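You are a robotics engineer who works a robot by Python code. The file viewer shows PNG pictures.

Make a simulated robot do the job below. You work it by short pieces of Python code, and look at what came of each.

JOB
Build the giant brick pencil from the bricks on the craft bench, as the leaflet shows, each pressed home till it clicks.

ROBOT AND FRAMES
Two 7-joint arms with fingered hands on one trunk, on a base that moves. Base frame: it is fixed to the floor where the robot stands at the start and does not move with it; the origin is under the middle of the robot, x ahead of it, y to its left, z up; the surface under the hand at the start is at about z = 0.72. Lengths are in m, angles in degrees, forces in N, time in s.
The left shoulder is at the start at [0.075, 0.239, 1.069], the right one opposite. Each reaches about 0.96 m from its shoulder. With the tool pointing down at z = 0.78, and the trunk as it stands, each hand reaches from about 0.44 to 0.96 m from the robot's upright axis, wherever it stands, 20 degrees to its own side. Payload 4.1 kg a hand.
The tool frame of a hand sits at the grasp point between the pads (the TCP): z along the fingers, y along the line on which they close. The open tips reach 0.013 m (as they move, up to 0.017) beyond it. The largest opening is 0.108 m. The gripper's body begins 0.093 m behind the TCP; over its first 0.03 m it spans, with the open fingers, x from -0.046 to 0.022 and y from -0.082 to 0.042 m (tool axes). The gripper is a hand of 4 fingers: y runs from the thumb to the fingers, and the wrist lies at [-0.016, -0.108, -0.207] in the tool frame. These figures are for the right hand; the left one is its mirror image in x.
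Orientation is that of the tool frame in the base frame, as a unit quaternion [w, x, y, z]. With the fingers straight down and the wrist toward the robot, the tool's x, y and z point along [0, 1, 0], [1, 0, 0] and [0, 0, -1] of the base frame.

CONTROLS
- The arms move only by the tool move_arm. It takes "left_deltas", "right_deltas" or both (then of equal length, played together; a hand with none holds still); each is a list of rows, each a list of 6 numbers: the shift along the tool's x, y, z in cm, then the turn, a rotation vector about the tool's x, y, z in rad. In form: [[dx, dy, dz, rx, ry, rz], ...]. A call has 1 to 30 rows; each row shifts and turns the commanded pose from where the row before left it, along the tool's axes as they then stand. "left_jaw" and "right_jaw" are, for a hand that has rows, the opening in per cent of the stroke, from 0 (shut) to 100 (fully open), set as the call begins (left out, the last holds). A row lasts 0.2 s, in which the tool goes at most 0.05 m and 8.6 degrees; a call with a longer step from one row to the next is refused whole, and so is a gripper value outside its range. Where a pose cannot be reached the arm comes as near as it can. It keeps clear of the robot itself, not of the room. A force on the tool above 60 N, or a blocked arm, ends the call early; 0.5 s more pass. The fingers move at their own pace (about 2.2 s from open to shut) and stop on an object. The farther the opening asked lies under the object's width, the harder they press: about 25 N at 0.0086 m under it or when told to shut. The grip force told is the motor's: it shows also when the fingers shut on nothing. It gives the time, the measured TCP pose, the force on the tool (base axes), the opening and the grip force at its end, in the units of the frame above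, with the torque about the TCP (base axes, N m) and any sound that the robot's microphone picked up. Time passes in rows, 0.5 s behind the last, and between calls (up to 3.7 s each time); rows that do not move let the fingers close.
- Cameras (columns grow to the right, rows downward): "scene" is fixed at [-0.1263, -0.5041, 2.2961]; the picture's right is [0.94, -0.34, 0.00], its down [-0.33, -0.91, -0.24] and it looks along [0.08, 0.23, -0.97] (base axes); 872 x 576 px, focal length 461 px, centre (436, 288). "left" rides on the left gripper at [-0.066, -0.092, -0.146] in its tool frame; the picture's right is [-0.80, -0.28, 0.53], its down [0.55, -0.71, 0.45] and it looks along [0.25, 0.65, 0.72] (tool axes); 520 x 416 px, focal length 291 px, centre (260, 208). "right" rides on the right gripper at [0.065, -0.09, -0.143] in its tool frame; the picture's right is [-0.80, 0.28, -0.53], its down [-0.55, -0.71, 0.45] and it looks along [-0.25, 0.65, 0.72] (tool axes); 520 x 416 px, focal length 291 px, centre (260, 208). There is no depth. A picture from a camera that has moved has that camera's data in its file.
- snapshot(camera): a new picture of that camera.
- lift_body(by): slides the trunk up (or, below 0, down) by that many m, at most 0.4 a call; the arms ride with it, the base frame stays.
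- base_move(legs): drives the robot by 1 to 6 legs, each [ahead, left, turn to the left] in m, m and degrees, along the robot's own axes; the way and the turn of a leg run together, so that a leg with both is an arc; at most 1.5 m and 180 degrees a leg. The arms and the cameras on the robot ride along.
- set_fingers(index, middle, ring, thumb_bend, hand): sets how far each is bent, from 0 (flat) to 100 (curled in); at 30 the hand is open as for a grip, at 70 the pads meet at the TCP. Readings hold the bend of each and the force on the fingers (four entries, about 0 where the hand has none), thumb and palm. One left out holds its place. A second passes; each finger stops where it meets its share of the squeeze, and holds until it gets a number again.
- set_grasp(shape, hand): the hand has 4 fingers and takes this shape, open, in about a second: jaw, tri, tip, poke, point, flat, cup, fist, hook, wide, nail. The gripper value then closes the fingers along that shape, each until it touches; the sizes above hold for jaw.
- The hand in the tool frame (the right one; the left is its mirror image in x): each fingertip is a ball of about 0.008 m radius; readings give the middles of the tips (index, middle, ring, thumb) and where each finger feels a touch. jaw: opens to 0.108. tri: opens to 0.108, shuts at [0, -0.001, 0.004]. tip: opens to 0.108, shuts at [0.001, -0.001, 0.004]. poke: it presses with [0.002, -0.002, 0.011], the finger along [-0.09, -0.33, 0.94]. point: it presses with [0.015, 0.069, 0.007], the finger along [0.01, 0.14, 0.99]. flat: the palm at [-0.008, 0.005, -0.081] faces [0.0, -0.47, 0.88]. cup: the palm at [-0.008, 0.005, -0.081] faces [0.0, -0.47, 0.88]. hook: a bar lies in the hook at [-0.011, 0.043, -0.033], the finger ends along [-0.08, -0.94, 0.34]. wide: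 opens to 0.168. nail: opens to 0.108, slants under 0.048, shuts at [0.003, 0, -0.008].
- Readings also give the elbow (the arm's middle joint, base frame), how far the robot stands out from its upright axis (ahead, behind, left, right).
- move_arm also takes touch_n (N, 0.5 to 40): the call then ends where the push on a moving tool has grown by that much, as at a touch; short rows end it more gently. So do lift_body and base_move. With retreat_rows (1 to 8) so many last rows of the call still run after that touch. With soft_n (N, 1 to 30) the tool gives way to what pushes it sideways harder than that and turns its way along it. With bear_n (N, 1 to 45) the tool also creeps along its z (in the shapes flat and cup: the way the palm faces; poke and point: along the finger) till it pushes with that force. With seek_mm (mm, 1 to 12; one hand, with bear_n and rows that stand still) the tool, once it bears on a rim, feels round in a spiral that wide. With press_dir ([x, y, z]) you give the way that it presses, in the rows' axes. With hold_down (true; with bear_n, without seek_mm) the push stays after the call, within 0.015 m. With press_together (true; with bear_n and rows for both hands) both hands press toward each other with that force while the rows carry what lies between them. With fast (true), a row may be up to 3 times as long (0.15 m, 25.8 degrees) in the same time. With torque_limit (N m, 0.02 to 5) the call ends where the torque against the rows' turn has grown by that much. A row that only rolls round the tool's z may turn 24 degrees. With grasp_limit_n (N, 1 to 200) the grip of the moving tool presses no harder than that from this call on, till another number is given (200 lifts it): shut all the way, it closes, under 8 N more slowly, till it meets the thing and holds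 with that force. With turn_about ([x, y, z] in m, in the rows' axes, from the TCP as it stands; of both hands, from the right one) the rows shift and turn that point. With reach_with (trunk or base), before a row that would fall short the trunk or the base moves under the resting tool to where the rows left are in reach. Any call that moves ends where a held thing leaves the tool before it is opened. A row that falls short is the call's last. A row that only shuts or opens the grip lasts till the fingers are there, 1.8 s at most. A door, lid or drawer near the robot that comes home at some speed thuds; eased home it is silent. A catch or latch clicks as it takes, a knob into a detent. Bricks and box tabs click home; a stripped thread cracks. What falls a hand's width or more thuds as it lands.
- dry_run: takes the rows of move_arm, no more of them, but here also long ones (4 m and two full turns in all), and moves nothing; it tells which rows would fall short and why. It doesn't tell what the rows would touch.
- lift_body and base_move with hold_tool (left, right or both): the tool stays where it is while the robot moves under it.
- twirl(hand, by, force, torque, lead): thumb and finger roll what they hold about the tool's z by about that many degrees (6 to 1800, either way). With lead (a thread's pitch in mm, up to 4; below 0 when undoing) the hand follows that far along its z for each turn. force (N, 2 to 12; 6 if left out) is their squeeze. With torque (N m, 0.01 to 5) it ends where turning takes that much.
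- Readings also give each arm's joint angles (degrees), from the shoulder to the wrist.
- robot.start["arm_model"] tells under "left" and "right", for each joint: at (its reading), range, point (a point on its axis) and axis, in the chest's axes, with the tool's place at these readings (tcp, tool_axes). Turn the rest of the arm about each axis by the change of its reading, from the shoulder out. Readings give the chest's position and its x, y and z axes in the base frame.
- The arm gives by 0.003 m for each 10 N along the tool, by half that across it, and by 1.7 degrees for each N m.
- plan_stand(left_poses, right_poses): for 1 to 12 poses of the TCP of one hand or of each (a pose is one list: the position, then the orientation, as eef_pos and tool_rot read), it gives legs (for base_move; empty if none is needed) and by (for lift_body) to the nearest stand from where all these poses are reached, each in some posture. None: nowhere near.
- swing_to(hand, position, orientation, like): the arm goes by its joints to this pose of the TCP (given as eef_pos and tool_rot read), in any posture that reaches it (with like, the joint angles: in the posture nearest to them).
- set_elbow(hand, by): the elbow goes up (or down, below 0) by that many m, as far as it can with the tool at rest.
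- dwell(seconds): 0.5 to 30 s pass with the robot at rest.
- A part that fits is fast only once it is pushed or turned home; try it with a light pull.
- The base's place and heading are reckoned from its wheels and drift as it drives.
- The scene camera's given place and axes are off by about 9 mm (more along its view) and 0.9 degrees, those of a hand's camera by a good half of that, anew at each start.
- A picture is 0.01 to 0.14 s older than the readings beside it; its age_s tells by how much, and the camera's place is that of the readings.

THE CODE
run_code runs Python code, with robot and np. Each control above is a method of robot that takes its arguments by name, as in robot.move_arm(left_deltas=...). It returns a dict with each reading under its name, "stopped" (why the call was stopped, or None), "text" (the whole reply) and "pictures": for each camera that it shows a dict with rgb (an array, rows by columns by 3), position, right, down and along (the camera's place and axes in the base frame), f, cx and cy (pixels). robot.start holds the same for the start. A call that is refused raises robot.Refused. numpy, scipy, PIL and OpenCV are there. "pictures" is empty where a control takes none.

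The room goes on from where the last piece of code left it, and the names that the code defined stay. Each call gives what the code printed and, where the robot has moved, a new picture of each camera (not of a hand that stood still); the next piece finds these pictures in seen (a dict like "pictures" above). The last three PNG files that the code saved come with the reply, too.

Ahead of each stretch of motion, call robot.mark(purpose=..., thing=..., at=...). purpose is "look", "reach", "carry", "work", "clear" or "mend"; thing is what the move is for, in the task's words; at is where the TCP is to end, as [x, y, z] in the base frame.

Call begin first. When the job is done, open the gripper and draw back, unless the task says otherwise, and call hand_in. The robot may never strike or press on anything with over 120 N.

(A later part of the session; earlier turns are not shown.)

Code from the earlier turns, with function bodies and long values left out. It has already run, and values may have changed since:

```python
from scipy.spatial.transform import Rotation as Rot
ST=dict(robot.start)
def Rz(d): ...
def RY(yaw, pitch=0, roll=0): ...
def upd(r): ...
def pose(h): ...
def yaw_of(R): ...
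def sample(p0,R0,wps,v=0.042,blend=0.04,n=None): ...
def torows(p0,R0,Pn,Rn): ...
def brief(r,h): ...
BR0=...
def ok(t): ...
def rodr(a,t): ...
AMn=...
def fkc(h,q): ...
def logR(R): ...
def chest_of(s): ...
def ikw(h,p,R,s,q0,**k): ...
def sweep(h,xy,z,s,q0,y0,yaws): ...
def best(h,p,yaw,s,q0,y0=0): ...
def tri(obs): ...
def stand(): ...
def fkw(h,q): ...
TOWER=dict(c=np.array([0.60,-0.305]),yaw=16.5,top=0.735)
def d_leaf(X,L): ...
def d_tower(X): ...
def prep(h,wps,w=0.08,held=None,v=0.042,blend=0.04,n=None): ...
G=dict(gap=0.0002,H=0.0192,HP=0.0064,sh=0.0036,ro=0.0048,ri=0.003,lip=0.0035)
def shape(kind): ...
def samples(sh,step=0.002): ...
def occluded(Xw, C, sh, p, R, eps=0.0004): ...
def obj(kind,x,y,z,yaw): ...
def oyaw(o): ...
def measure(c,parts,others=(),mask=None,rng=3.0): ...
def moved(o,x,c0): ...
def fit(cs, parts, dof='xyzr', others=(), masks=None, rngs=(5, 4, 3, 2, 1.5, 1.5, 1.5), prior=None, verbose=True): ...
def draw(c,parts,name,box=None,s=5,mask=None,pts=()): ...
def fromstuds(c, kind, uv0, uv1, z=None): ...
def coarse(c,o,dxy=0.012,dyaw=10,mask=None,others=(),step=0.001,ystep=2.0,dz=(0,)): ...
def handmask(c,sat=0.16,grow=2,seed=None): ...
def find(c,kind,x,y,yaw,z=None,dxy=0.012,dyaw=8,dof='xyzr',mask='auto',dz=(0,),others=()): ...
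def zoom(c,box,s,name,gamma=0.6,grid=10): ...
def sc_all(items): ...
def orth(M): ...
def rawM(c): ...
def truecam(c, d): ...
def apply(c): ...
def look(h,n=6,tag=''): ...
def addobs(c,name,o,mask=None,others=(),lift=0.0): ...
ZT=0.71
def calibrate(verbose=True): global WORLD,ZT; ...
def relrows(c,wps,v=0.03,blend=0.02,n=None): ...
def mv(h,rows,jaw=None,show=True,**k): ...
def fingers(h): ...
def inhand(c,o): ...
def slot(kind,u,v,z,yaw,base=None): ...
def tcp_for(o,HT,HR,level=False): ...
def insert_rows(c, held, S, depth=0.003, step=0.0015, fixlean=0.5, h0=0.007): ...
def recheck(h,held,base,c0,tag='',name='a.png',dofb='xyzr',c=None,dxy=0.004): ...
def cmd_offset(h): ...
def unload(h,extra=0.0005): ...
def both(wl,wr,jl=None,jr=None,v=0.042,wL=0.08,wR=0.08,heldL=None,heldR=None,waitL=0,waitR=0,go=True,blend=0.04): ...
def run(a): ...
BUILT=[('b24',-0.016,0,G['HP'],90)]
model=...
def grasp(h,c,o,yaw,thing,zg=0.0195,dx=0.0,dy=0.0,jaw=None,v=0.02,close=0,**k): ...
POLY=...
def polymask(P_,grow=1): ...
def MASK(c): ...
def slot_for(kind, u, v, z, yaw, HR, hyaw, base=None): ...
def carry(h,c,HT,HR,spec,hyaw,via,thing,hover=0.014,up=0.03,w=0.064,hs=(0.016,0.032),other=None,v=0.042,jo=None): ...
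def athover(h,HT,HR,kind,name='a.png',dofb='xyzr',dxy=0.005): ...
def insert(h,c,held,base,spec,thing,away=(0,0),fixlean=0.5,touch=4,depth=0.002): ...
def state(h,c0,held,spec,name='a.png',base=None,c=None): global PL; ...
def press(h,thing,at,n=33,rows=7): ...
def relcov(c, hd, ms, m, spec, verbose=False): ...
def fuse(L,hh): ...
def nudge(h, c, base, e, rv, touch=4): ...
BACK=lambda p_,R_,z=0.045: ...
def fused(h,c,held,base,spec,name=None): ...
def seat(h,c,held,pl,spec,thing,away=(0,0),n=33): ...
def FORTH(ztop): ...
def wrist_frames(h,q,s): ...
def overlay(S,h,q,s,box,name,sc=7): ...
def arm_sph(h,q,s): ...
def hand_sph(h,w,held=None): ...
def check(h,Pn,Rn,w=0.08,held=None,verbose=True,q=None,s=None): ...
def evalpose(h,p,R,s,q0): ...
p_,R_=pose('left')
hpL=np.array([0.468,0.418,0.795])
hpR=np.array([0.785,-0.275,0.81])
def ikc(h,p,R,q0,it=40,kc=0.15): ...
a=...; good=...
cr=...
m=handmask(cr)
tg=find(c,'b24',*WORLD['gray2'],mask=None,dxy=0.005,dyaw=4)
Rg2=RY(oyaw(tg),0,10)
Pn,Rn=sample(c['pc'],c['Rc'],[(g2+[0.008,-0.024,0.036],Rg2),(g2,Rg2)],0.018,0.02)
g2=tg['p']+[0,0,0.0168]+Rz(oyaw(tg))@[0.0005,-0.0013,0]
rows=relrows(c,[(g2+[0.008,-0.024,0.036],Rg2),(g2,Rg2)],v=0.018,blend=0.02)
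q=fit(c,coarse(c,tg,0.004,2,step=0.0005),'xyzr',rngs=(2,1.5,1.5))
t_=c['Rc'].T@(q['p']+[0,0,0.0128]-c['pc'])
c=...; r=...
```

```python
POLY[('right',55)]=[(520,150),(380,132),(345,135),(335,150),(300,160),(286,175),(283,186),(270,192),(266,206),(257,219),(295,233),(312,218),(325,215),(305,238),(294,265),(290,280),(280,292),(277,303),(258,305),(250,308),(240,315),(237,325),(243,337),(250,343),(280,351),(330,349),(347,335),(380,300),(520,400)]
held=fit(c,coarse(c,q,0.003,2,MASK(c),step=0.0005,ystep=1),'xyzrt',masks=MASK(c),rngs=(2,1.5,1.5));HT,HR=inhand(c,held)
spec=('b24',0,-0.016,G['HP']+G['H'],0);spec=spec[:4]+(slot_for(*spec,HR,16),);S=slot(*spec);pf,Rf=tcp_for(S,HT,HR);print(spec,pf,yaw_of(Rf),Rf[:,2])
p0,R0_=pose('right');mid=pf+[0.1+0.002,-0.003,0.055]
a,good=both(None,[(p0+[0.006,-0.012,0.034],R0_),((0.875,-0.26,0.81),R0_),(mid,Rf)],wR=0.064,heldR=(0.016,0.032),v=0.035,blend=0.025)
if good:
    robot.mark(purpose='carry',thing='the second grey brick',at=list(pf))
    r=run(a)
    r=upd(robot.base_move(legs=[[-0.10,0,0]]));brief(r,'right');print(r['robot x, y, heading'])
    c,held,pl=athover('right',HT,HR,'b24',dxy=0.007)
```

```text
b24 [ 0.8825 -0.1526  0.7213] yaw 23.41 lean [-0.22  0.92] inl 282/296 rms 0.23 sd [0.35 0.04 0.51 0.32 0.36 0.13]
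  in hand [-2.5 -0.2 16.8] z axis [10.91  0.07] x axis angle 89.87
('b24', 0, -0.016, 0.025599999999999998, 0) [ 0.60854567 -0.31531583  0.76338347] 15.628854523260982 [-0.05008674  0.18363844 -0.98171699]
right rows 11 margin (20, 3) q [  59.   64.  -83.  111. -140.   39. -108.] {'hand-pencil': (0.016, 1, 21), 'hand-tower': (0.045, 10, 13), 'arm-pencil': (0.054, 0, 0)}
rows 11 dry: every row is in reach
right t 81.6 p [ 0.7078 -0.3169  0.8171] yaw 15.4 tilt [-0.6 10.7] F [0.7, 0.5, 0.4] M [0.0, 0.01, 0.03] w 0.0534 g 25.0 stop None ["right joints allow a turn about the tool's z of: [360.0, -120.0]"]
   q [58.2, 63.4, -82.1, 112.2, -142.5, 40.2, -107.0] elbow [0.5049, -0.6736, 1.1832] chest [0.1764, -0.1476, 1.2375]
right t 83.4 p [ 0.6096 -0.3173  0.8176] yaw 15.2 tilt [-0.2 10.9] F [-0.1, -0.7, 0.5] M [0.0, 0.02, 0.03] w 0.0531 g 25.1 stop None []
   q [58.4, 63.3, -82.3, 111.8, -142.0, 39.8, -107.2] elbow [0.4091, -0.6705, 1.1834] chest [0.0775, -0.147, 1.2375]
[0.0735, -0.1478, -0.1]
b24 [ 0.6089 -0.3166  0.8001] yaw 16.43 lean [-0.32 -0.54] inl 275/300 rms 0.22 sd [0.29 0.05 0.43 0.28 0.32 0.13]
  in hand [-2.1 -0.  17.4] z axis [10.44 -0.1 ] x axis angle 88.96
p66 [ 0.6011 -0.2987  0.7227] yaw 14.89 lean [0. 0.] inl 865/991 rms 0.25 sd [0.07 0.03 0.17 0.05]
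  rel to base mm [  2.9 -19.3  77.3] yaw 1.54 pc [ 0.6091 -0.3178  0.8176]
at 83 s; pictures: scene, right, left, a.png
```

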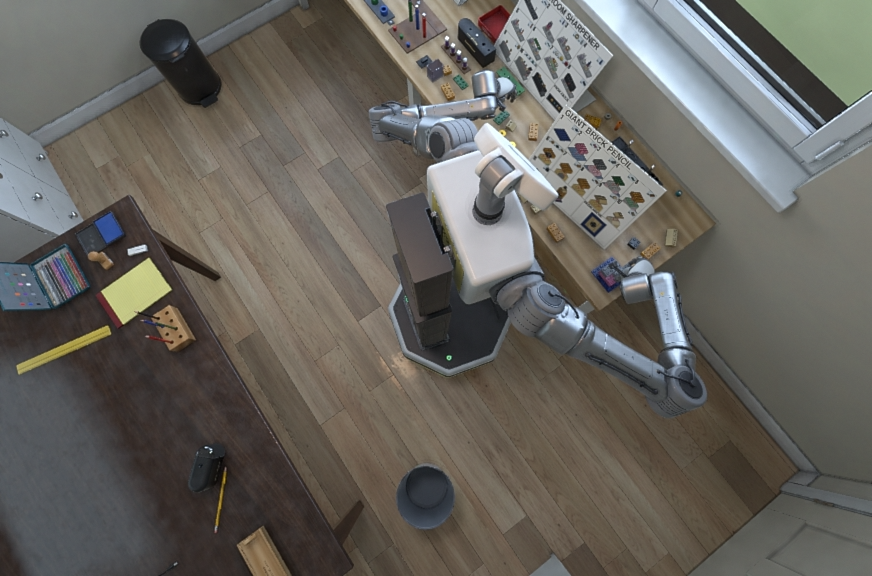

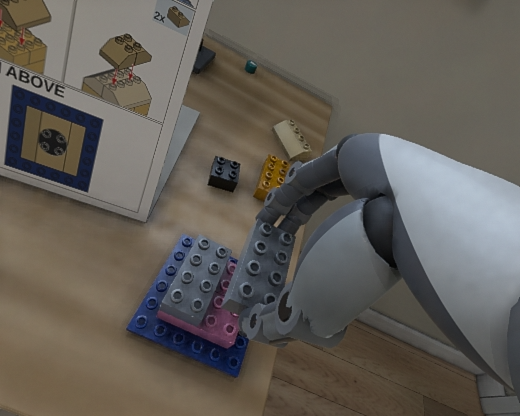

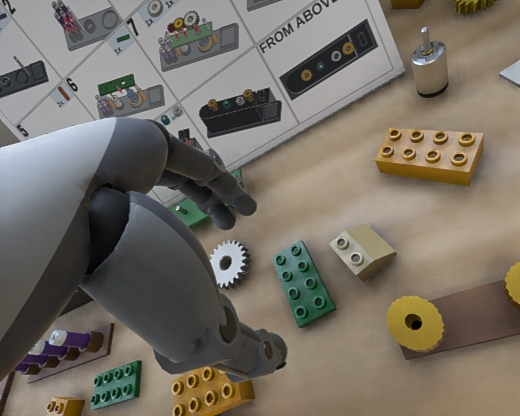

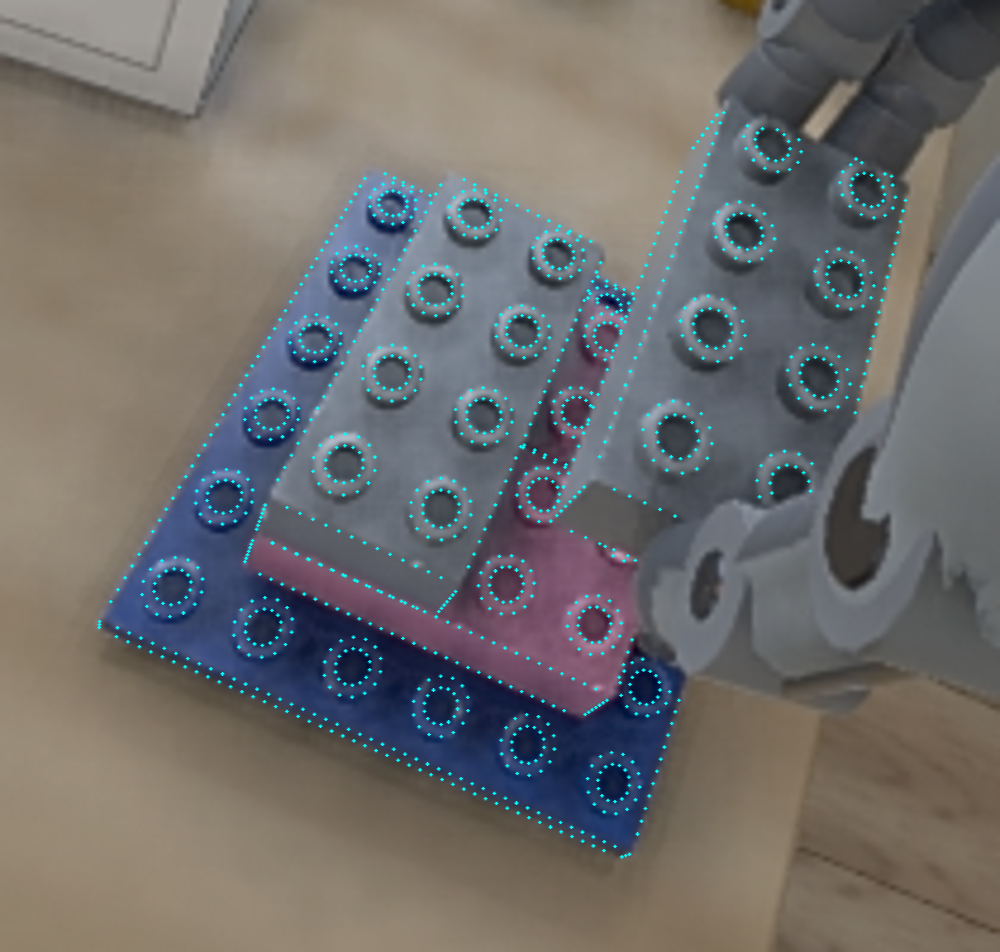

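```python
def press(h,thing,at,n=33,rows=7):
    robot.mark(purpose='work',thing=thing,at=list(at));R=pose(h)[1];k={}
    if R[2,2]>-0.999:k['press_dir']=[float(x) for x in R.T@[0,0,-1]]
    r=mv(h,[[0]*6]*rows,bear_n=n,**k);fingers(h);return 'click' in r['text']
def unload(h,extra=0.001):
    dz=-cmd_offset(h)[2]+extra;d=pose(h)[1].T@[0,0,dz*100];print('unload',round(dz,4));return mv(h,[list(d*f)+[0,0,0] for f in (0.55,0.45)])
def lower(h,c,held,base,spec,thing,away,to=0.0095,fixlean=0.6):
    S=slot(*spec,base);dR=S['R']@held['R'].T;rv=logR(dR);rv[:2]*=fixlean;dR=Rot.from_rotvec(rv).as_matrix()
    R=dR@c['Rc'];p=S['p']-dR@(held['p']-c['pc']);hh=held['p'][2]-S['p'][2];off=base['R']@np.array([away[0],away[1],0.])
    n=max(2,int(np.ceil((hh-to)/0.005)));zs=np.linspace(hh,to,n+1)[1:];k=max(1,min(3,int((hh-0.026)/0.005)))
    p_top=c['pc']-[0,0,hh];Pn=[p_top+(p+off-p_top)*min(1,(i+1)/k)+[0,0,z] for i,z in enumerate(zs)]
    Rn=[Rot.from_rotvec(rv*min(1,(i+1)/k)).as_matrix()@c['Rc'] for i in range(n)]
    robot.mark(purpose='carry',thing=thing,at=list(p));r=mv(h,torows(c['pc'],c['Rc'],Pn,Rn),touch_n=4)
    c,held,pl,e,rv=state(h,c,held,spec,base=base);return c,held,pl,r
PL=pl
c,held,pl,r=lower('right',c,held,pl,spec,'the second grey brick',(0,-0.002))
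if not r['stopped']:
    c,held,pl,clk=seat('right',c,held,pl,spec,'the second grey brick');print('click',clk)
```

```text
right t 85.7 p [ 0.6074 -0.3174  0.7753] yaw 13.7 tilt [ 0.2 10.5] F [-0.5, 1.0, 0.5] M [0.02, -0.02, 0.01] w 0.0531 g 25.1 stop None ["right joints allow a turn about the tool's z of: [360.0, -120.0]"]
   q [54.0, 59.9, -81.7, 108.5, -147.3, 40.2, -104.9] elbow [0.4079, -0.6636, 1.1499] chest [0.0765, -0.1468, 1.2381]
b24 [ 0.6053 -0.316   0.7582] yaw 14.76 lean [0.3  0.11] inl 281/296 rms 0.21 sd [0.27 0.05 0.41 0.27 0.33 0.11]
  in hand [-1.8 -0.5 16.9] z axis [10.54  0.24] x axis angle 89.09
p66 [ 0.6015 -0.2979  0.7221] yaw 14.91 lean [0. 0.] inl 684/776 rms 0.25 sd [0.06 0.03 0.14 0.05]
  off slot mm [-1.  -2.4 10.6] deg [-0.   0.3 -0.1] pc [ 0.6061 -0.3171  0.7752]
  fused off slot mm [-0.97 -2.39 10.56] deg [-0.   0.3 -0.1] [[-0.9, -2.4, 10.6]]
  correction mm [  0.3   2.6 -10.6] deg [ 0.05 -0.15  0.15]
right t 88.0 p [ 0.6078 -0.3151  0.7672] yaw 13.8 tilt [-0.3 10.6] F [0.5, 0.4, -0.3] M [-0.04, 0.05, -0.02] w 0.053 g 25.3 stop stopped in row 9 (right hand): the force on the tool changed by as much as was asked; the commanded pose now lies on the row's line, as far along as the tool got ["right joints allow a turn about the tool's z of: [360.0, -120.0]", "stopped in row 9 (right hand): the force on the tool changed by as much as was asked; the commanded pose now lies on the row's line, as far along as the tool got"]
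   q [52.8, 59.1, -81.2, 108.1, -149.2, 40.1, -104.2] elbow [0.4052, -0.66, 1.144] chest [0.0764, -0.1467, 1.238]
b24 [ 0.6065 -0.3152  0.7501] yaw 14.38 lean [-0.18  0.13] inl 258/275 rms 0.20 sd [0.29 0.05 0.44 0.39 0.35 0.13]
  in hand [-2.4 -0.3 17.2] z axis [10.73  0.24] x axis angle 89.44
p66 [ 0.6021 -0.2996  0.7217] yaw 14.41 lean [0. 0.] inl 702/793 rms 0.26 sd [0.06 0.03 0.13 0.05]
  off slot mm [ 0.4 -0.2  2.8] deg [-0.2 -0.1 -0. ] pc [ 0.6069 -0.316   0.7674]
  fused off slot mm [ 0.38 -0.19  2.82] deg [-0.1 -0.2 -0. ] [[0.3, -0.1, 2.8]]
right t 89.9 p [ 0.6069 -0.3136  0.7571] yaw 13.6 tilt [-0.8 10.7] F [-0.4, -2.2, 25.7] M [0.0, 0.05, -0.15] w 0.0535 g 24.5 stop None ["right joints allow a turn about the tool's z of: [360.0, -120.0]", 'heard: click']
   q [51.6, 58.0, -81.0, 106.4, -150.6, 39.2, -104.0] elbow [0.4067, -0.6565, 1.1337] chest [0.0746, -0.1471, 1.2389]
    {'bend': [50.0, 50.0, 100.0, 55.0], 'finger forces': [12.3, 14.1, 0.0, 0.0, 27.1, 0.1], 'fingertips': [[0.0108, 0.0346, 0.004], [-0.009, 0.0359, 0.0035], [-0.0266, -0.0044, -0.071], [-0.0041, -0.0384, 0.0009]], 'touch': [[0.0099, 0.0314, 0.0038], [-0.0093, 0.0312, 0.0032], None, [-0.0036, -0.0328, 0.0038]]}
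b24 [ 0.6061 -0.3139  0.7472] yaw 14.30 lean [0.23 0.3 ] inl 181/189 rms 0.19 sd [0.6  0.12 0.82 0.54 0.59 0.19]
  in hand [-1.9 -1.6  9.9] z axis [10.95  1.18] x axis angle 89.52
p66 [ 0.6018 -0.2983  0.7221] yaw 14.37 lean [0. 0.] inl 659/749 rms 0.26 sd [0.06 0.03 0.12 0.05]
  off slot mm [ 0.3 -0.1 -0.6] deg [-0.2  0.3 -0.1] pc [ 0.6075 -0.3135  0.7572]
click True
at 90 s; pictures: scene, right, a.png
```

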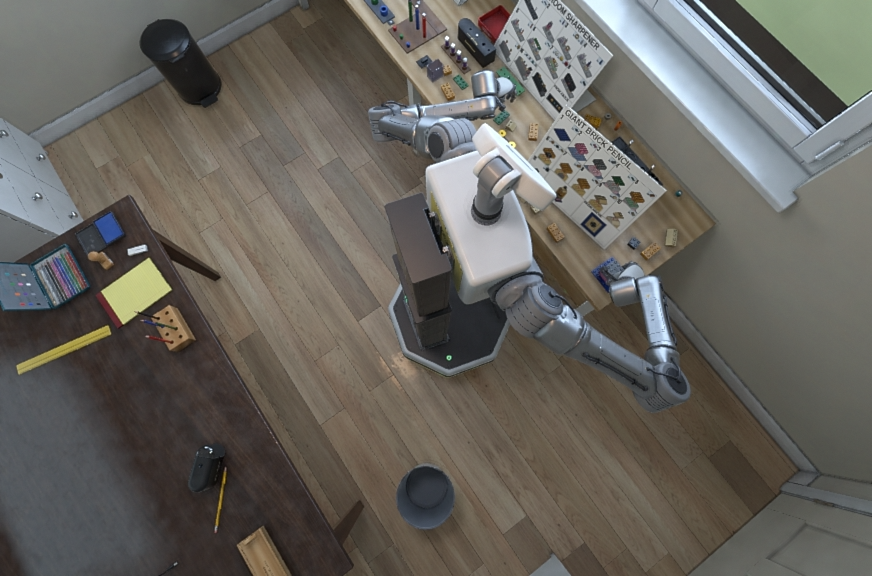

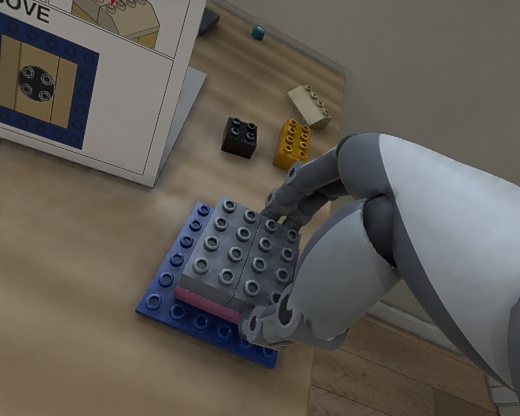

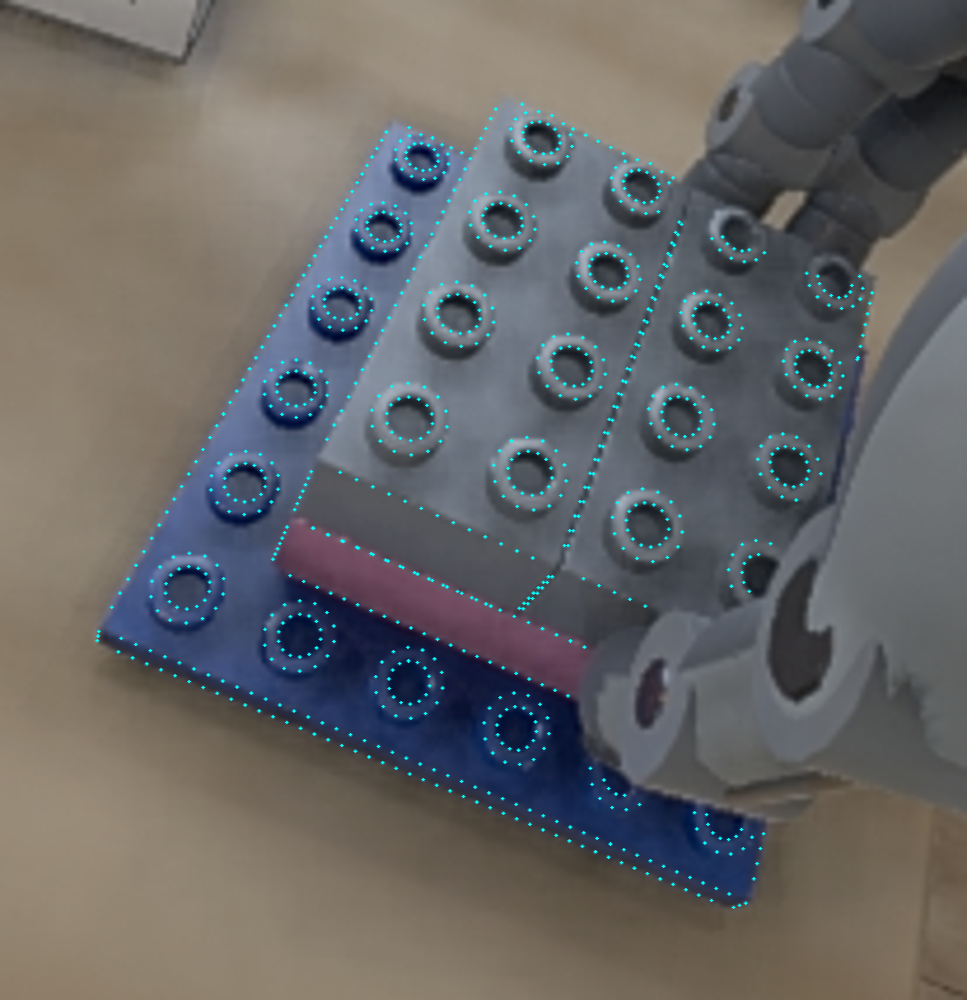

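```python
BUILT.append(spec);PL=dict(pl,p=np.r_[pl['p'][:2],ZT])
robot.mark(purpose='clear',thing='the second grey brick',at=[0.58,-0.50,0.86])
r=unload('right')
p_,R_=pose('right')
a,good=both(None,[(p_+[0,0,0.055],R_),((0.58,-0.495,0.86),RY(16.5))],jr=74,waitR=2,wR=0.08,blend=0.025)
if good:
    r=run(a)
def towercheck(name='b.png',h='right'):
    global PL
    cr=look(h,8,'park');ms=fit(cr,coarse(cr,model(),0.005,2,ystep=1),'xyzr',rngs=(2,1.5,1.5));PL=dict(ms[0],p=np.r_[ms[0]['p'][:2],ZT]);TOWER.update(c=PL['p'][:2].copy(),yaw=oyaw(PL),top=ZT+max(b[3]+shape(b[0])['h'] for b in BUILT)+G['sh'])
    if name:draw(cr,ms,name)
    return cr,ms
cr,ms=towercheck()
c=look('left',8,'green1');m=handmask(c);tg=find(c,'p24',*WORLD['green1'],dxy=0.005,dyaw=3,mask=m)
for nm,kind,x,y,yw in (('s2b','s2',0.492,0.367,135),('green2','p24',0.383,0.617,105),('oE','b24',0.476,0.585,87),('oC','b24',0.564,0.314,63)):
    try:
        o=find(c,kind,x,y,yw,dxy=0.012,dyaw=180 if kind=='s2' else 8,mask=m,dof='xyr');WORLD[nm]=BR0[nm]=(o['p'][0],o['p'][1],oyaw(o))
    except Exception as ex:print(nm,ex)
draw(c,[tg]+[obj(k,*WORLD[n][:2],ZT,WORLD[n][2]) for n,k in (('s2b','s2'),('green2','p24'),('oE','b24'))],'a.png',mask=None)
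```

```text
unload 0.0137
right t 90.8 p [ 0.6062 -0.3145  0.7593] yaw 14.0 tilt [-0.3 10.8] F [0.3, -0.5, -0.6] M [-0.02, 0.0, 0.01] w 0.053 g 25.2 stop None ["right joints allow a turn about the tool's z of: [360.0, -120.0]"]
   q [52.1, 58.7, -81.3, 107.1, -149.5, 39.0, -104.5] elbow [0.4095, -0.6579, 1.1359] chest [0.0777, -0.1482, 1.2379]
right rows 8 margin (17, 0) q [  56.   87.  -84.  116. -131.   31. -129.] {'hand-tower': (0.005, 0, 5)}
rows 10 dry: every row is in reach
right t 94.6 p [ 0.5796 -0.4954  0.8593] yaw 16.7 tilt [0. 0.] F [-0.2, 0.0, -0.1] M [0.0, -0.03, -0.01] w 0.0799 g 0.0 stop None ["right joints allow a turn about the tool's z of: [340.0, -10.0]"]
   q [61.8, 86.1, -90.2, 115.3, -133.8, 29.1, -125.4] elbow [0.3116, -0.7392, 1.2778] chest [0.0757, -0.1478, 1.2396]
p66 [ 0.6008 -0.3008  0.7195] yaw 15.69 lean [0. 0.] inl 1120/1201 rms 0.27 sd [0.09 0.1  0.18 0.05]
p24 [0.4751 0.4176 0.7203] yaw 25.81 lean [0. 0.] inl 317/328 rms 0.16 sd [0.11 0.17 0.36 0.12]
s2 [0.494  0.3655 0.7208] yaw 36.56 lean [0. 0.] inl 126/135 rms 0.25 sd [0.07 0.07 0.31]
p24 [0.3819 0.6194 0.7208] yaw 106.22 lean [0. 0.] inl 289/336 rms 0.29 sd [0.05 0.11 0.16]
code18:98: RuntimeWarning: Mean of empty slice.
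  if verbose:print(o['kind'],o['p'].round(4),'yaw %.2f'%oyaw(o),'lean',tl.round(2),'inl %d/%d'%(inl.sum(),(w>0.1).sum()),'rms %.2f'%np.sqrt((res[inl]**2).mean()),'sd',(sd*np.array([1e3,1e3,1e3,57,57,57])[idx]).round(2))
numpy/_core/_methods.py:144: RuntimeWarning: invalid value encountered in scalar divide
  ret = ret.dtype.type(ret / rcount)
b24 [0.464  0.573  0.7208] yaw 79.00 lean [0. 0.] inl 0/0 rms nan sd [1000000. 1000000.   57000.]
b24 [0.5628 0.3126 0.7208] yaw 62.77 lean [0. 0.] inl 285/331 rms 0.23 sd [0.05 0.04 0.13]
at 95 s; pictures: scene, right, b.png, a.png
```

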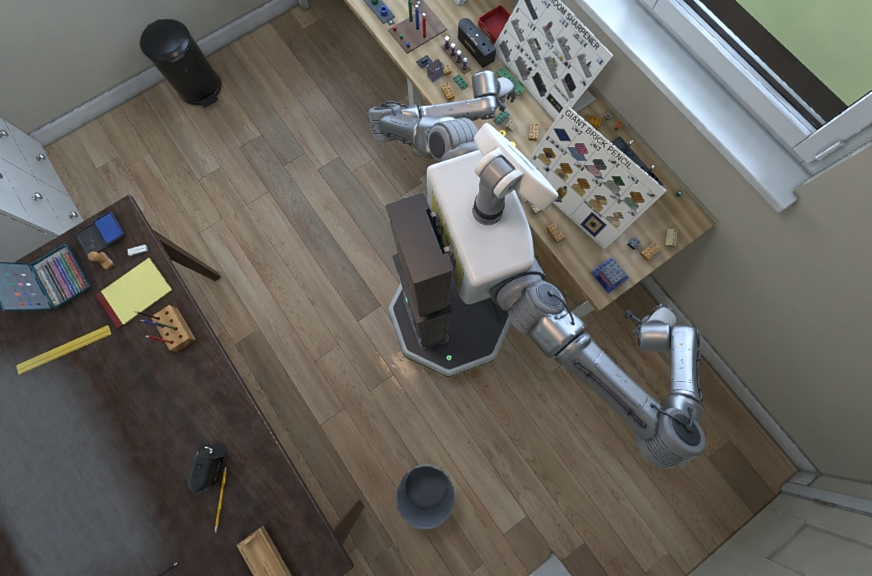

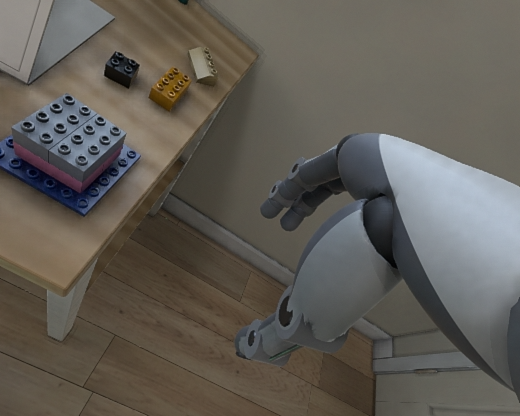

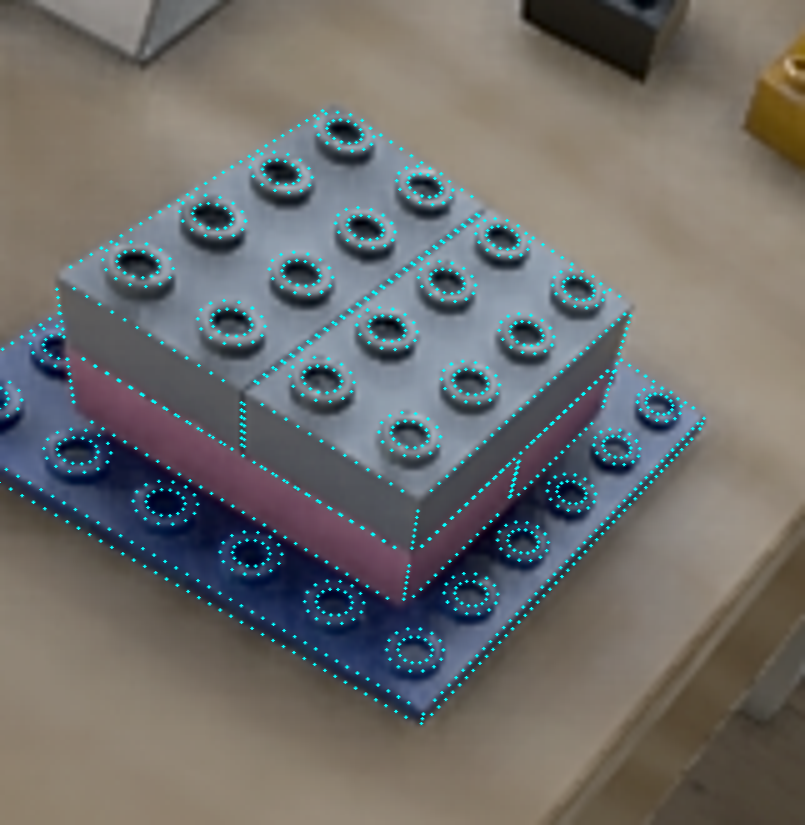

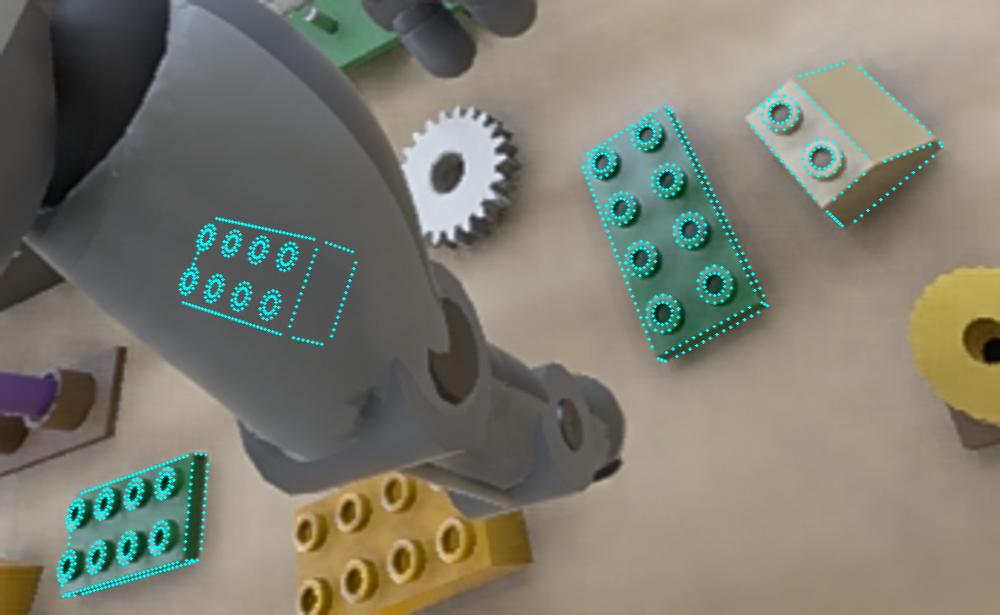

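```python
WORLD['oE']=BR0['oE']=(0.476,0.587,87)
def grasp_flat(h,c,o,yaw,thing,dx=0.0005,dy=-0.002,jaw=None):
    Rg=RY(yaw);g=np.array([o['p'][0],o['p'][1],o['p'][2]+0.012])-Rg@[dx,dy,0]
    robot.mark(purpose='reach',thing=thing,at=list(g))
    r=mv(h,relrows(c,[(g+[0,0,0.03],Rg),(g+[0,0,0.007],Rg)],v=0.02,blend=0.012),jaw=jaw,show=False)
    r=mv(h,[[0,0,0.15,0,0,0]]*9,touch_n=2.0);fingers(h)
    c2=look(h,6,thing+' down');q=fit(c2,coarse(c2,o,0.003,2,step=0.0005,ystep=1),'xyzr',masks=MASK(c2),rngs=(2,1.5,1.5));t_,R_=inhand(c2,q)
    return c2,q,t_
c,q,t_=grasp_flat('left',c,tg,oyaw(tg),'the first green plate')
print(cmd_offset('left'))
```

```text
left t 98.6 p [0.4762 0.4191 0.733 ] yaw 25.8 tilt [-0.1  0.2] F [0.0, 0.2, 1.7] M [0.05, -0.06, -0.01] w 0.0772 g 0.1 stop stopped in row 7 (left hand): the force on the tool changed by as much as was asked; the commanded pose now lies on the row's line, as far along as the tool got ["left joints allow a turn about the tool's z of: [50.0, -210.0]", "stopped in row 7 (left hand): the force on the tool changed by as much as was asked; the commanded pose now lies on the row's line, as far along as the tool got"]
   q [-22.0, 41.4, 1.2, 110.1, 16.9, -54.4, 40.1] elbow [0.0345, 0.339, 0.9665] chest [0.0757, -0.1481, 1.2396]
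    {'bend': [40.0, 41.0, 95.0, 42.0], 'finger forces': [0.1, 1.3, 0.1, 0.0, 0.1, 0.0], 'fingertips': [[-0.0091, 0.0473, 0.0037], [0.0083, 0.047, 0.0035], [0.0275, -0.0079, -0.0596], [0.0051, -0.0483, 0.0016]], 'touch': [None, [0.0132, 0.0482, 0.0128], None, None]}
p24 [0.4746 0.4171 0.7207] yaw 25.74 lean [0. 0.] inl 302/320 rms 0.23 sd [0.08 0.15 0.24 0.11]
  in hand [-0.9 -2.3 12.2] z axis [0.14 0.1 ] x axis angle 90.09
[ 0.0011962   0.00015077 -0.00125241]
at 99 s; pictures: scene, left
```

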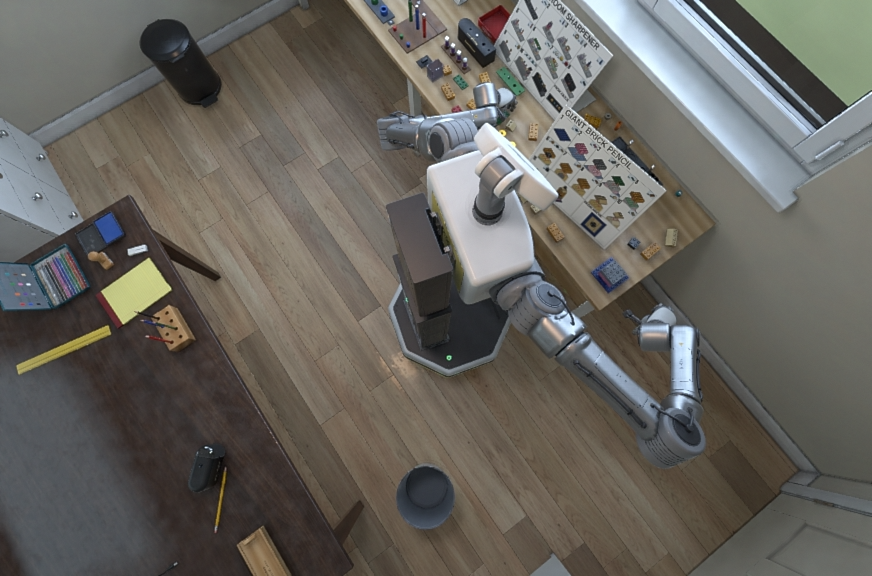

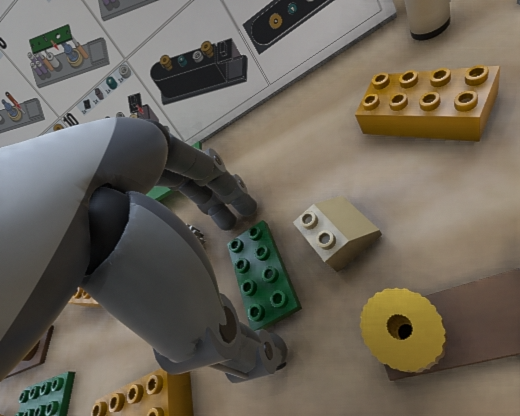

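```python
r=mv('left',[[0.03,0,-0.28,0,0,0],[0]*6,[0]*6,[0]*6,[0]*6],jaw=0,grasp_limit_n=12);fingers('left')
c=look('left',8,'green1 held');held=fit(c,coarse(c,q,0.004,6,MASK(c),step=0.0005,ystep=1),'xyzrt',masks=MASK(c),rngs=(2,2,1.5,1.5));HT,HR=inhand(c,held)
draw(c,[held],'a.png',mask=MASK(c),s=7);zoom(c,(190,180,320,380),5,'b.png')
```

```text
left t 100.1 p [0.4769 0.4191 0.7357] yaw 26.0 tilt [-0.1  0.2] F [0.2, -0.7, 3.8] M [0.02, 0.02, 0.03] w 0.0528 g 4.6 stop None ["left joints allow a turn about the tool's z of: [50.0, -210.0]"]
   q [-22.0, 41.7, 1.4, 110.5, 17.3, -54.8, 40.2] elbow [0.035, 0.3425, 0.9696] chest [0.0754, -0.1482, 1.2397]
    {'bend': [50.0, 50.0, 97.0, 51.0], 'finger forces': [1.5, 2.2, 0.1, 0.0, 3.4, 0.0], 'fingertips': [[-0.0092, 0.0341, 0.0039], [0.0091, 0.0338, 0.0037], [0.0271, -0.0074, -0.0639], [0.0026, -0.0347, 0.0032]], 'touch': [[-0.01, 0.0294, 0.0092], [0.0093, 0.0312, 0.0091], None, [0.0055, -0.0295, 0.0078]]}
p24 [0.4764 0.4181 0.7185] yaw 25.44 lean [-0.03 -0.94] inl 279/307 rms 0.25 sd [0.17 0.28 0.42 0.37 0.32 0.16]
  in hand [-1.  -1.1 16.3] z axis [-0.7 -0.4] x axis angle 90.43
at 100 s; pictures: scene, left, a.png, b.png
```

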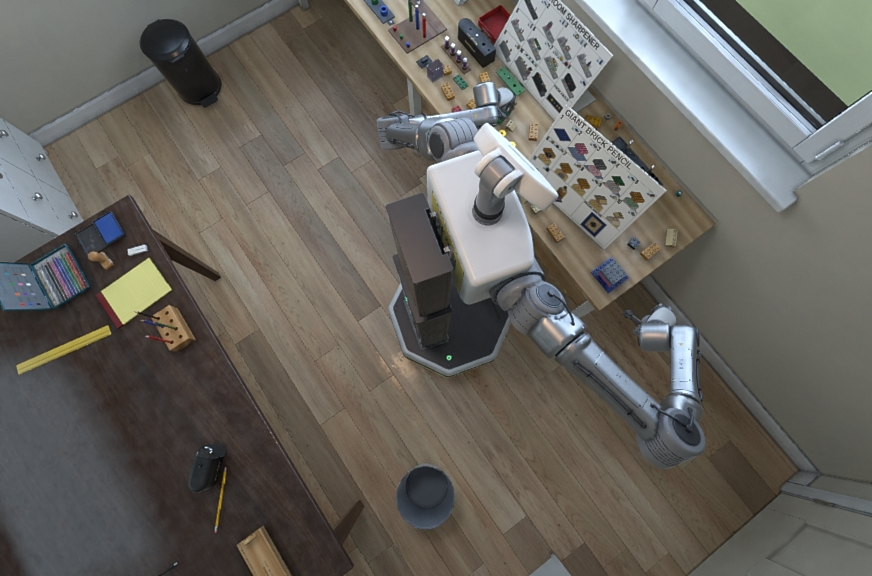

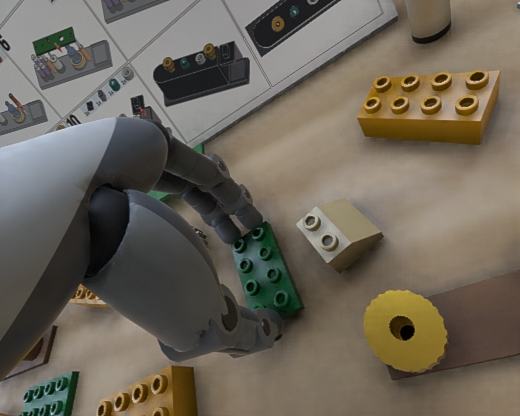

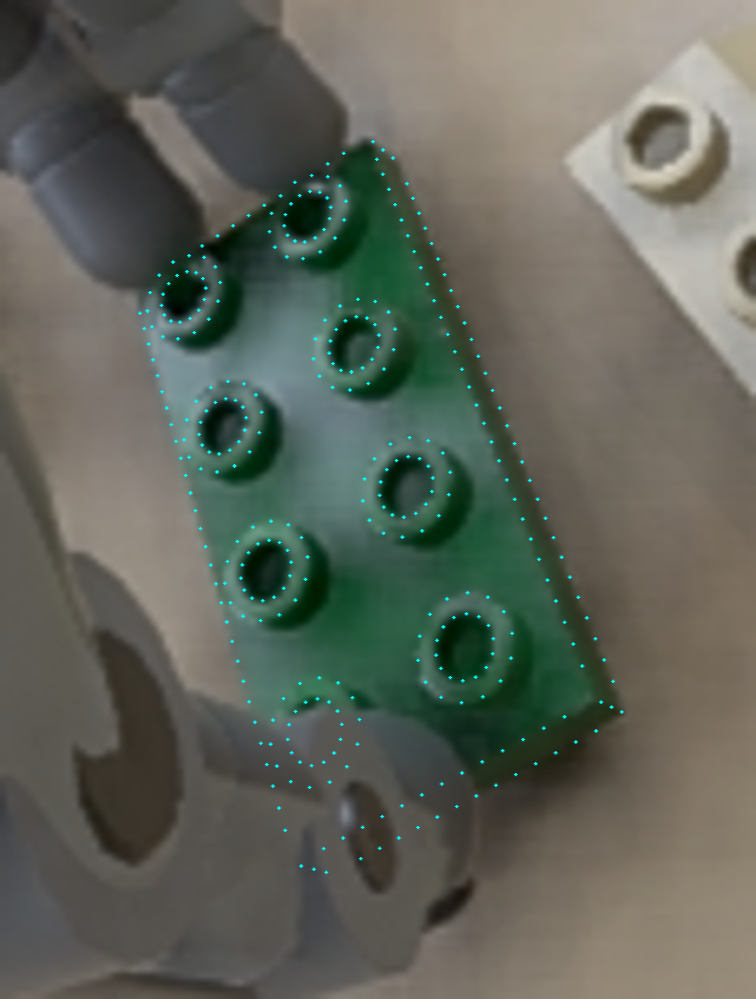

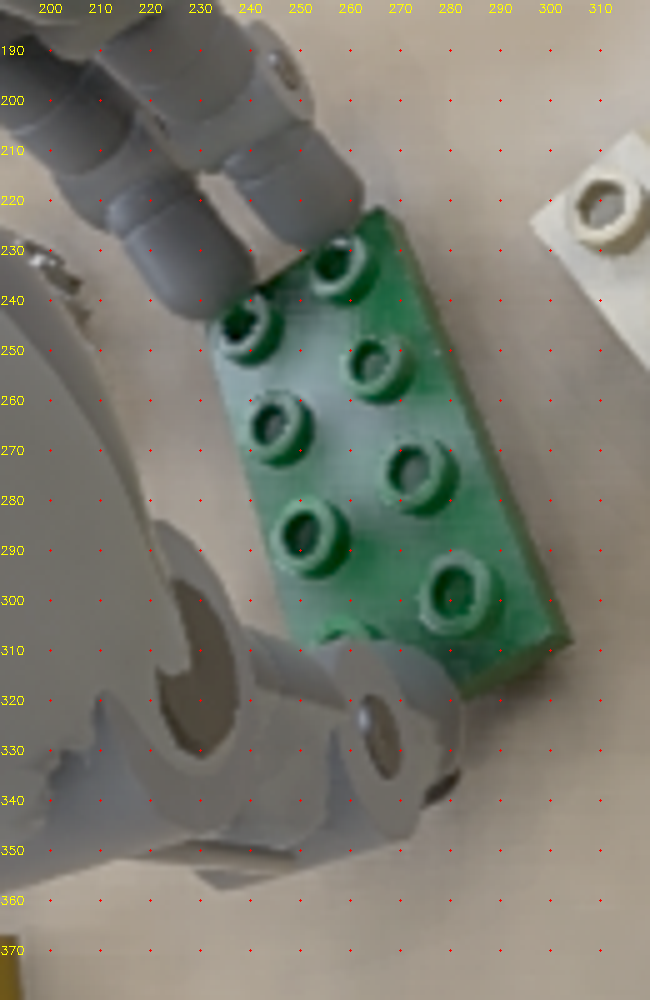

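```python
r=mv('left',[[0,0,-0.12,0,0,0],[0]*6,[0]*6,[0]*6]);fingers('left')
```

```text
left t 101.3 p [0.4772 0.4195 0.7376] yaw 26.0 tilt [-0.1  0.2] F [-0.3, -0.4, 3.4] M [-0.03, 0.02, 0.01] w 0.0469 g 4.8 stop None ["left joints allow a turn about the tool's z of: [50.0, -210.0]"]
   q [-22.0, 41.8, 1.4, 110.7, 17.3, -55.1, 40.3] elbow [0.035, 0.3422, 0.9719] chest [0.0757, -0.1483, 1.2396]
    {'bend': [53.0, 52.0, 98.0, 53.0], 'finger forces': [2.4, 2.8, 0.0, 0.1, 4.7, 0.0], 'fingertips': [[-0.0094, 0.0314, 0.0045], [0.0092, 0.0318, 0.0044], [0.0269, -0.0069, -0.0654], [0.0034, -0.0305, 0.0029]], 'touch': [[-0.0085, 0.0259, 0.0081], [0.0112, 0.0302, 0.0118], None, [0.0048, -0.0287, 0.0081]]}
at 101 s; pictures: scene, left
```

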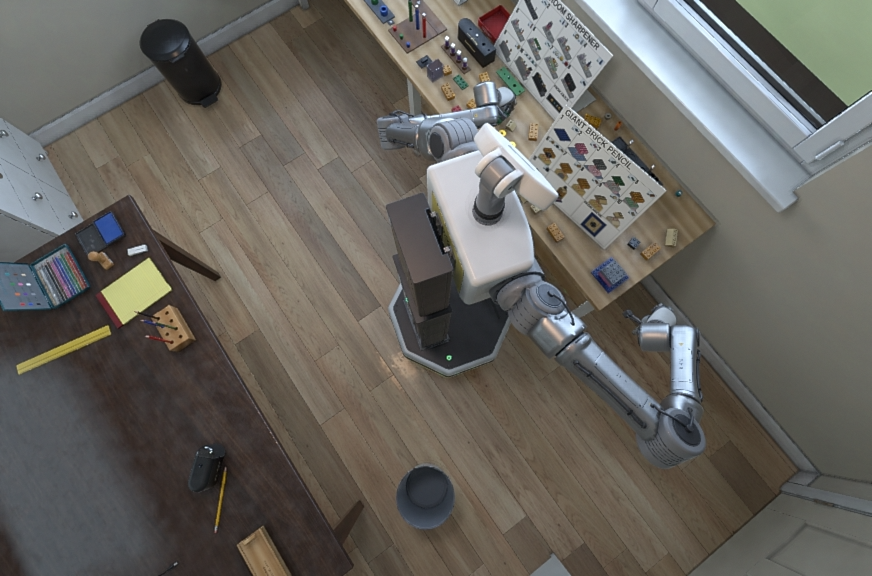

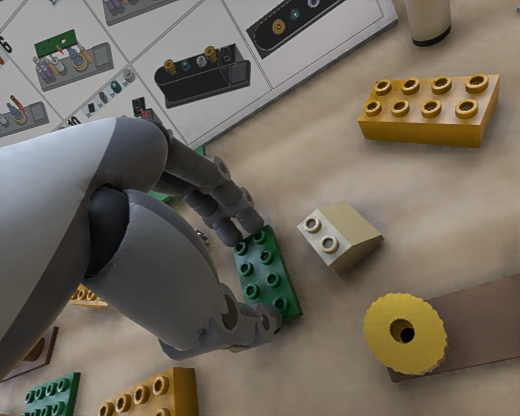

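```python
c=look('left',8,'green1 held');held=fit(c,coarse(c,q,0.004,6,MASK(c),step=0.0005,ystep=1),'xyzr',masks=MASK(c),rngs=(2,2,1.5,1.5));HT,HR=inhand(c,held)
tips=[(c['pc']+c['Rc']@np.array(t),0.007) for t in ST['left_fingertips']]
draw(c,[held],'a.png',mask=MASK(c),s=7,pts=tips)
print(ST['text'])
```

```text
p24 [0.4749 0.4181 0.721 ] yaw 23.35 lean [0. 0.] inl 253/283 rms 0.24 sd [0.11 0.19 0.3  0.13]
  in hand [ 0.1 -3.1 17.3] z axis [0.07 0.1 ] x axis angle 92.60
time_s: 101.3
left_eef_pos: [0.4772, 0.4195, 0.7376]
left_tool_rot: [-0.001, 0.53, 0.848, 0.002]
left_ft_force: [-0.3, -0.4, 3.4]
left_mean force: [0.68, -0.2, 2.84]
left_moment: [-0.03, 0.02, 0.01]
left_gripper_width: 0.0469
left_grip_force: 4.8
left_shape: tri
left_bend: [53.0, 52.0, 98.0, 53.0]
left_finger forces: [2.4, 2.8, 0.0, 0.1, 4.7, 0.0]
left_fingertips: [[-0.0094, 0.0314, 0.0045], [0.0092, 0.0318, 0.0044], [0.0269, -0.0069, -0.0654], [0.0034, -0.0305, 0.0029]]
left_touch: [[-0.0085, 0.0259, 0.0081], [0.0112, 0.0302, 0.0118], -, [0.0048, -0.0287, 0.0081]]
left_joint angles: [-22.0, 41.8, 1.4, 110.7, 17.3, -55.1, 40.3]
left_elbow: [0.035, 0.3422, 0.9719]
right_eef_pos: [0.5801, -0.4938, 0.8598]
right_tool_rot: [0.0, 0.597, 0.802, 0.0]
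right_ft_force: [0.3, -0.3, 0.6]
right_mean force: [-0.06, 0.11, -0.17]
right_moment: [-0.01, 0.0, 0.02]
right_gripper_width: 0.0799
right_grip_force: 0.1
right_shape: tri
right_bend: [40.0, 40.0, 95.0, 41.0]
right_finger forces: [0.0, 0.1, 0.0, 0.0, 0.0, 0.0]
right_fingertips: [[0.0099, 0.0472, 0.0035], [-0.0103, 0.0476, 0.0039], [-0.0265, -0.007, -0.0596], [-0.0046, -0.0483, 0.0035]]
right_joint angles: [61.8, 86.0, -90.1, 115.4, -133.9, 29.3, -125.2]
right_elbow: [0.3119, -0.7382, 1.2783]
left joints allow a turn about the tool's z of: [50.0, -210.0]
trunk travel left (down, up): [-0.747, 0.193]
robot x, y, heading: [0.0736, -0.1478, -0.1]
stands out: [0.587, 0.289, 0.627, 0.671]
chest position: [0.0757, -0.1483, 1.2396]
chest axes: [[1.0, -0.0006, -0.002], [0.0006, 1.0, 0.0003], [0.002, -0.0003, 1.0]]
at 101 s; pictures: a.png
```

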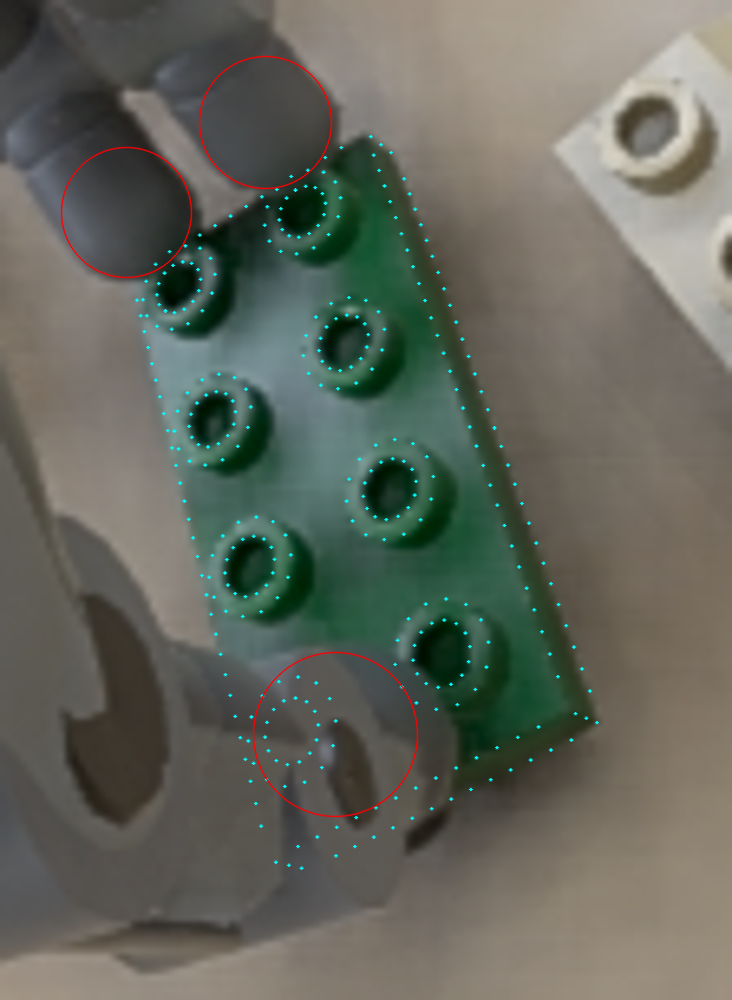

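```python
robot.mark(purpose='carry',thing='the first green plate',at=[0.477,0.4195,0.746])
r=mv('left',[[0,0,-0.2,0,0,0]]*4+[[0]*6]*2);fingers('left')
c=look('left',8,'green1 lifted');held=fit(c,coarse(c,held,0.004,6,MASK(c),step=0.0005,ystep=1,dz=(0,0.003,0.006)),'xyzrt',masks=MASK(c),rngs=(2,2,1.5,1.5));HT,HR=inhand(c,held)
draw(c,[held],'a.png',mask=MASK(c),s=7)
```

```text
left t 102.9 p [0.4772 0.4199 0.7434] yaw 26.0 tilt [-0.   0.2] F [-0.4, 0.7, 0.4] M [0.03, -0.01, -0.03] w 0.0243 g 0.0 stop stopped in row 6 (left hand): the held thing left the tool; the commanded pose is now the measured one ["left joints allow a turn about the tool's z of: [50.0, -220.0]", 'stopped in row 6 (left hand): the held thing left the tool; the commanded pose is now the measured one']
   q [-22.3, 42.3, 1.8, 111.7, 17.8, -55.8, 40.4] elbow [0.0345, 0.3481, 0.9728] chest [0.0758, -0.1479, 1.2396]
    {'bend': [61.0, 61.0, 95.0, 61.0], 'finger forces': [0.0, 0.1, 0.0, 0.0, 0.0, 0.1], 'fingertips': [[-0.0093, 0.0192, 0.0039], [0.0087, 0.0203, 0.004], [0.0273, -0.0075, -0.0601], [0.0002, -0.0202, 0.0025]], 'touch': [[-0.0085, 0.0259, 0.0081], [0.0112, 0.0302, 0.0118], None, [0.0048, -0.0287, 0.0081]]}
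p24 [0.4724 0.417  0.7207] yaw 24.04 lean [ 0.09 -0.96] inl 194/207 rms 0.21 sd [0.13 0.22 0.4  0.44 0.5  0.18]
  in hand [-0.3 -4.5 23.6] z axis [-0.84 -0.4 ] x axis angle 91.83
at 103 s; pictures: scene, left, a.png
```

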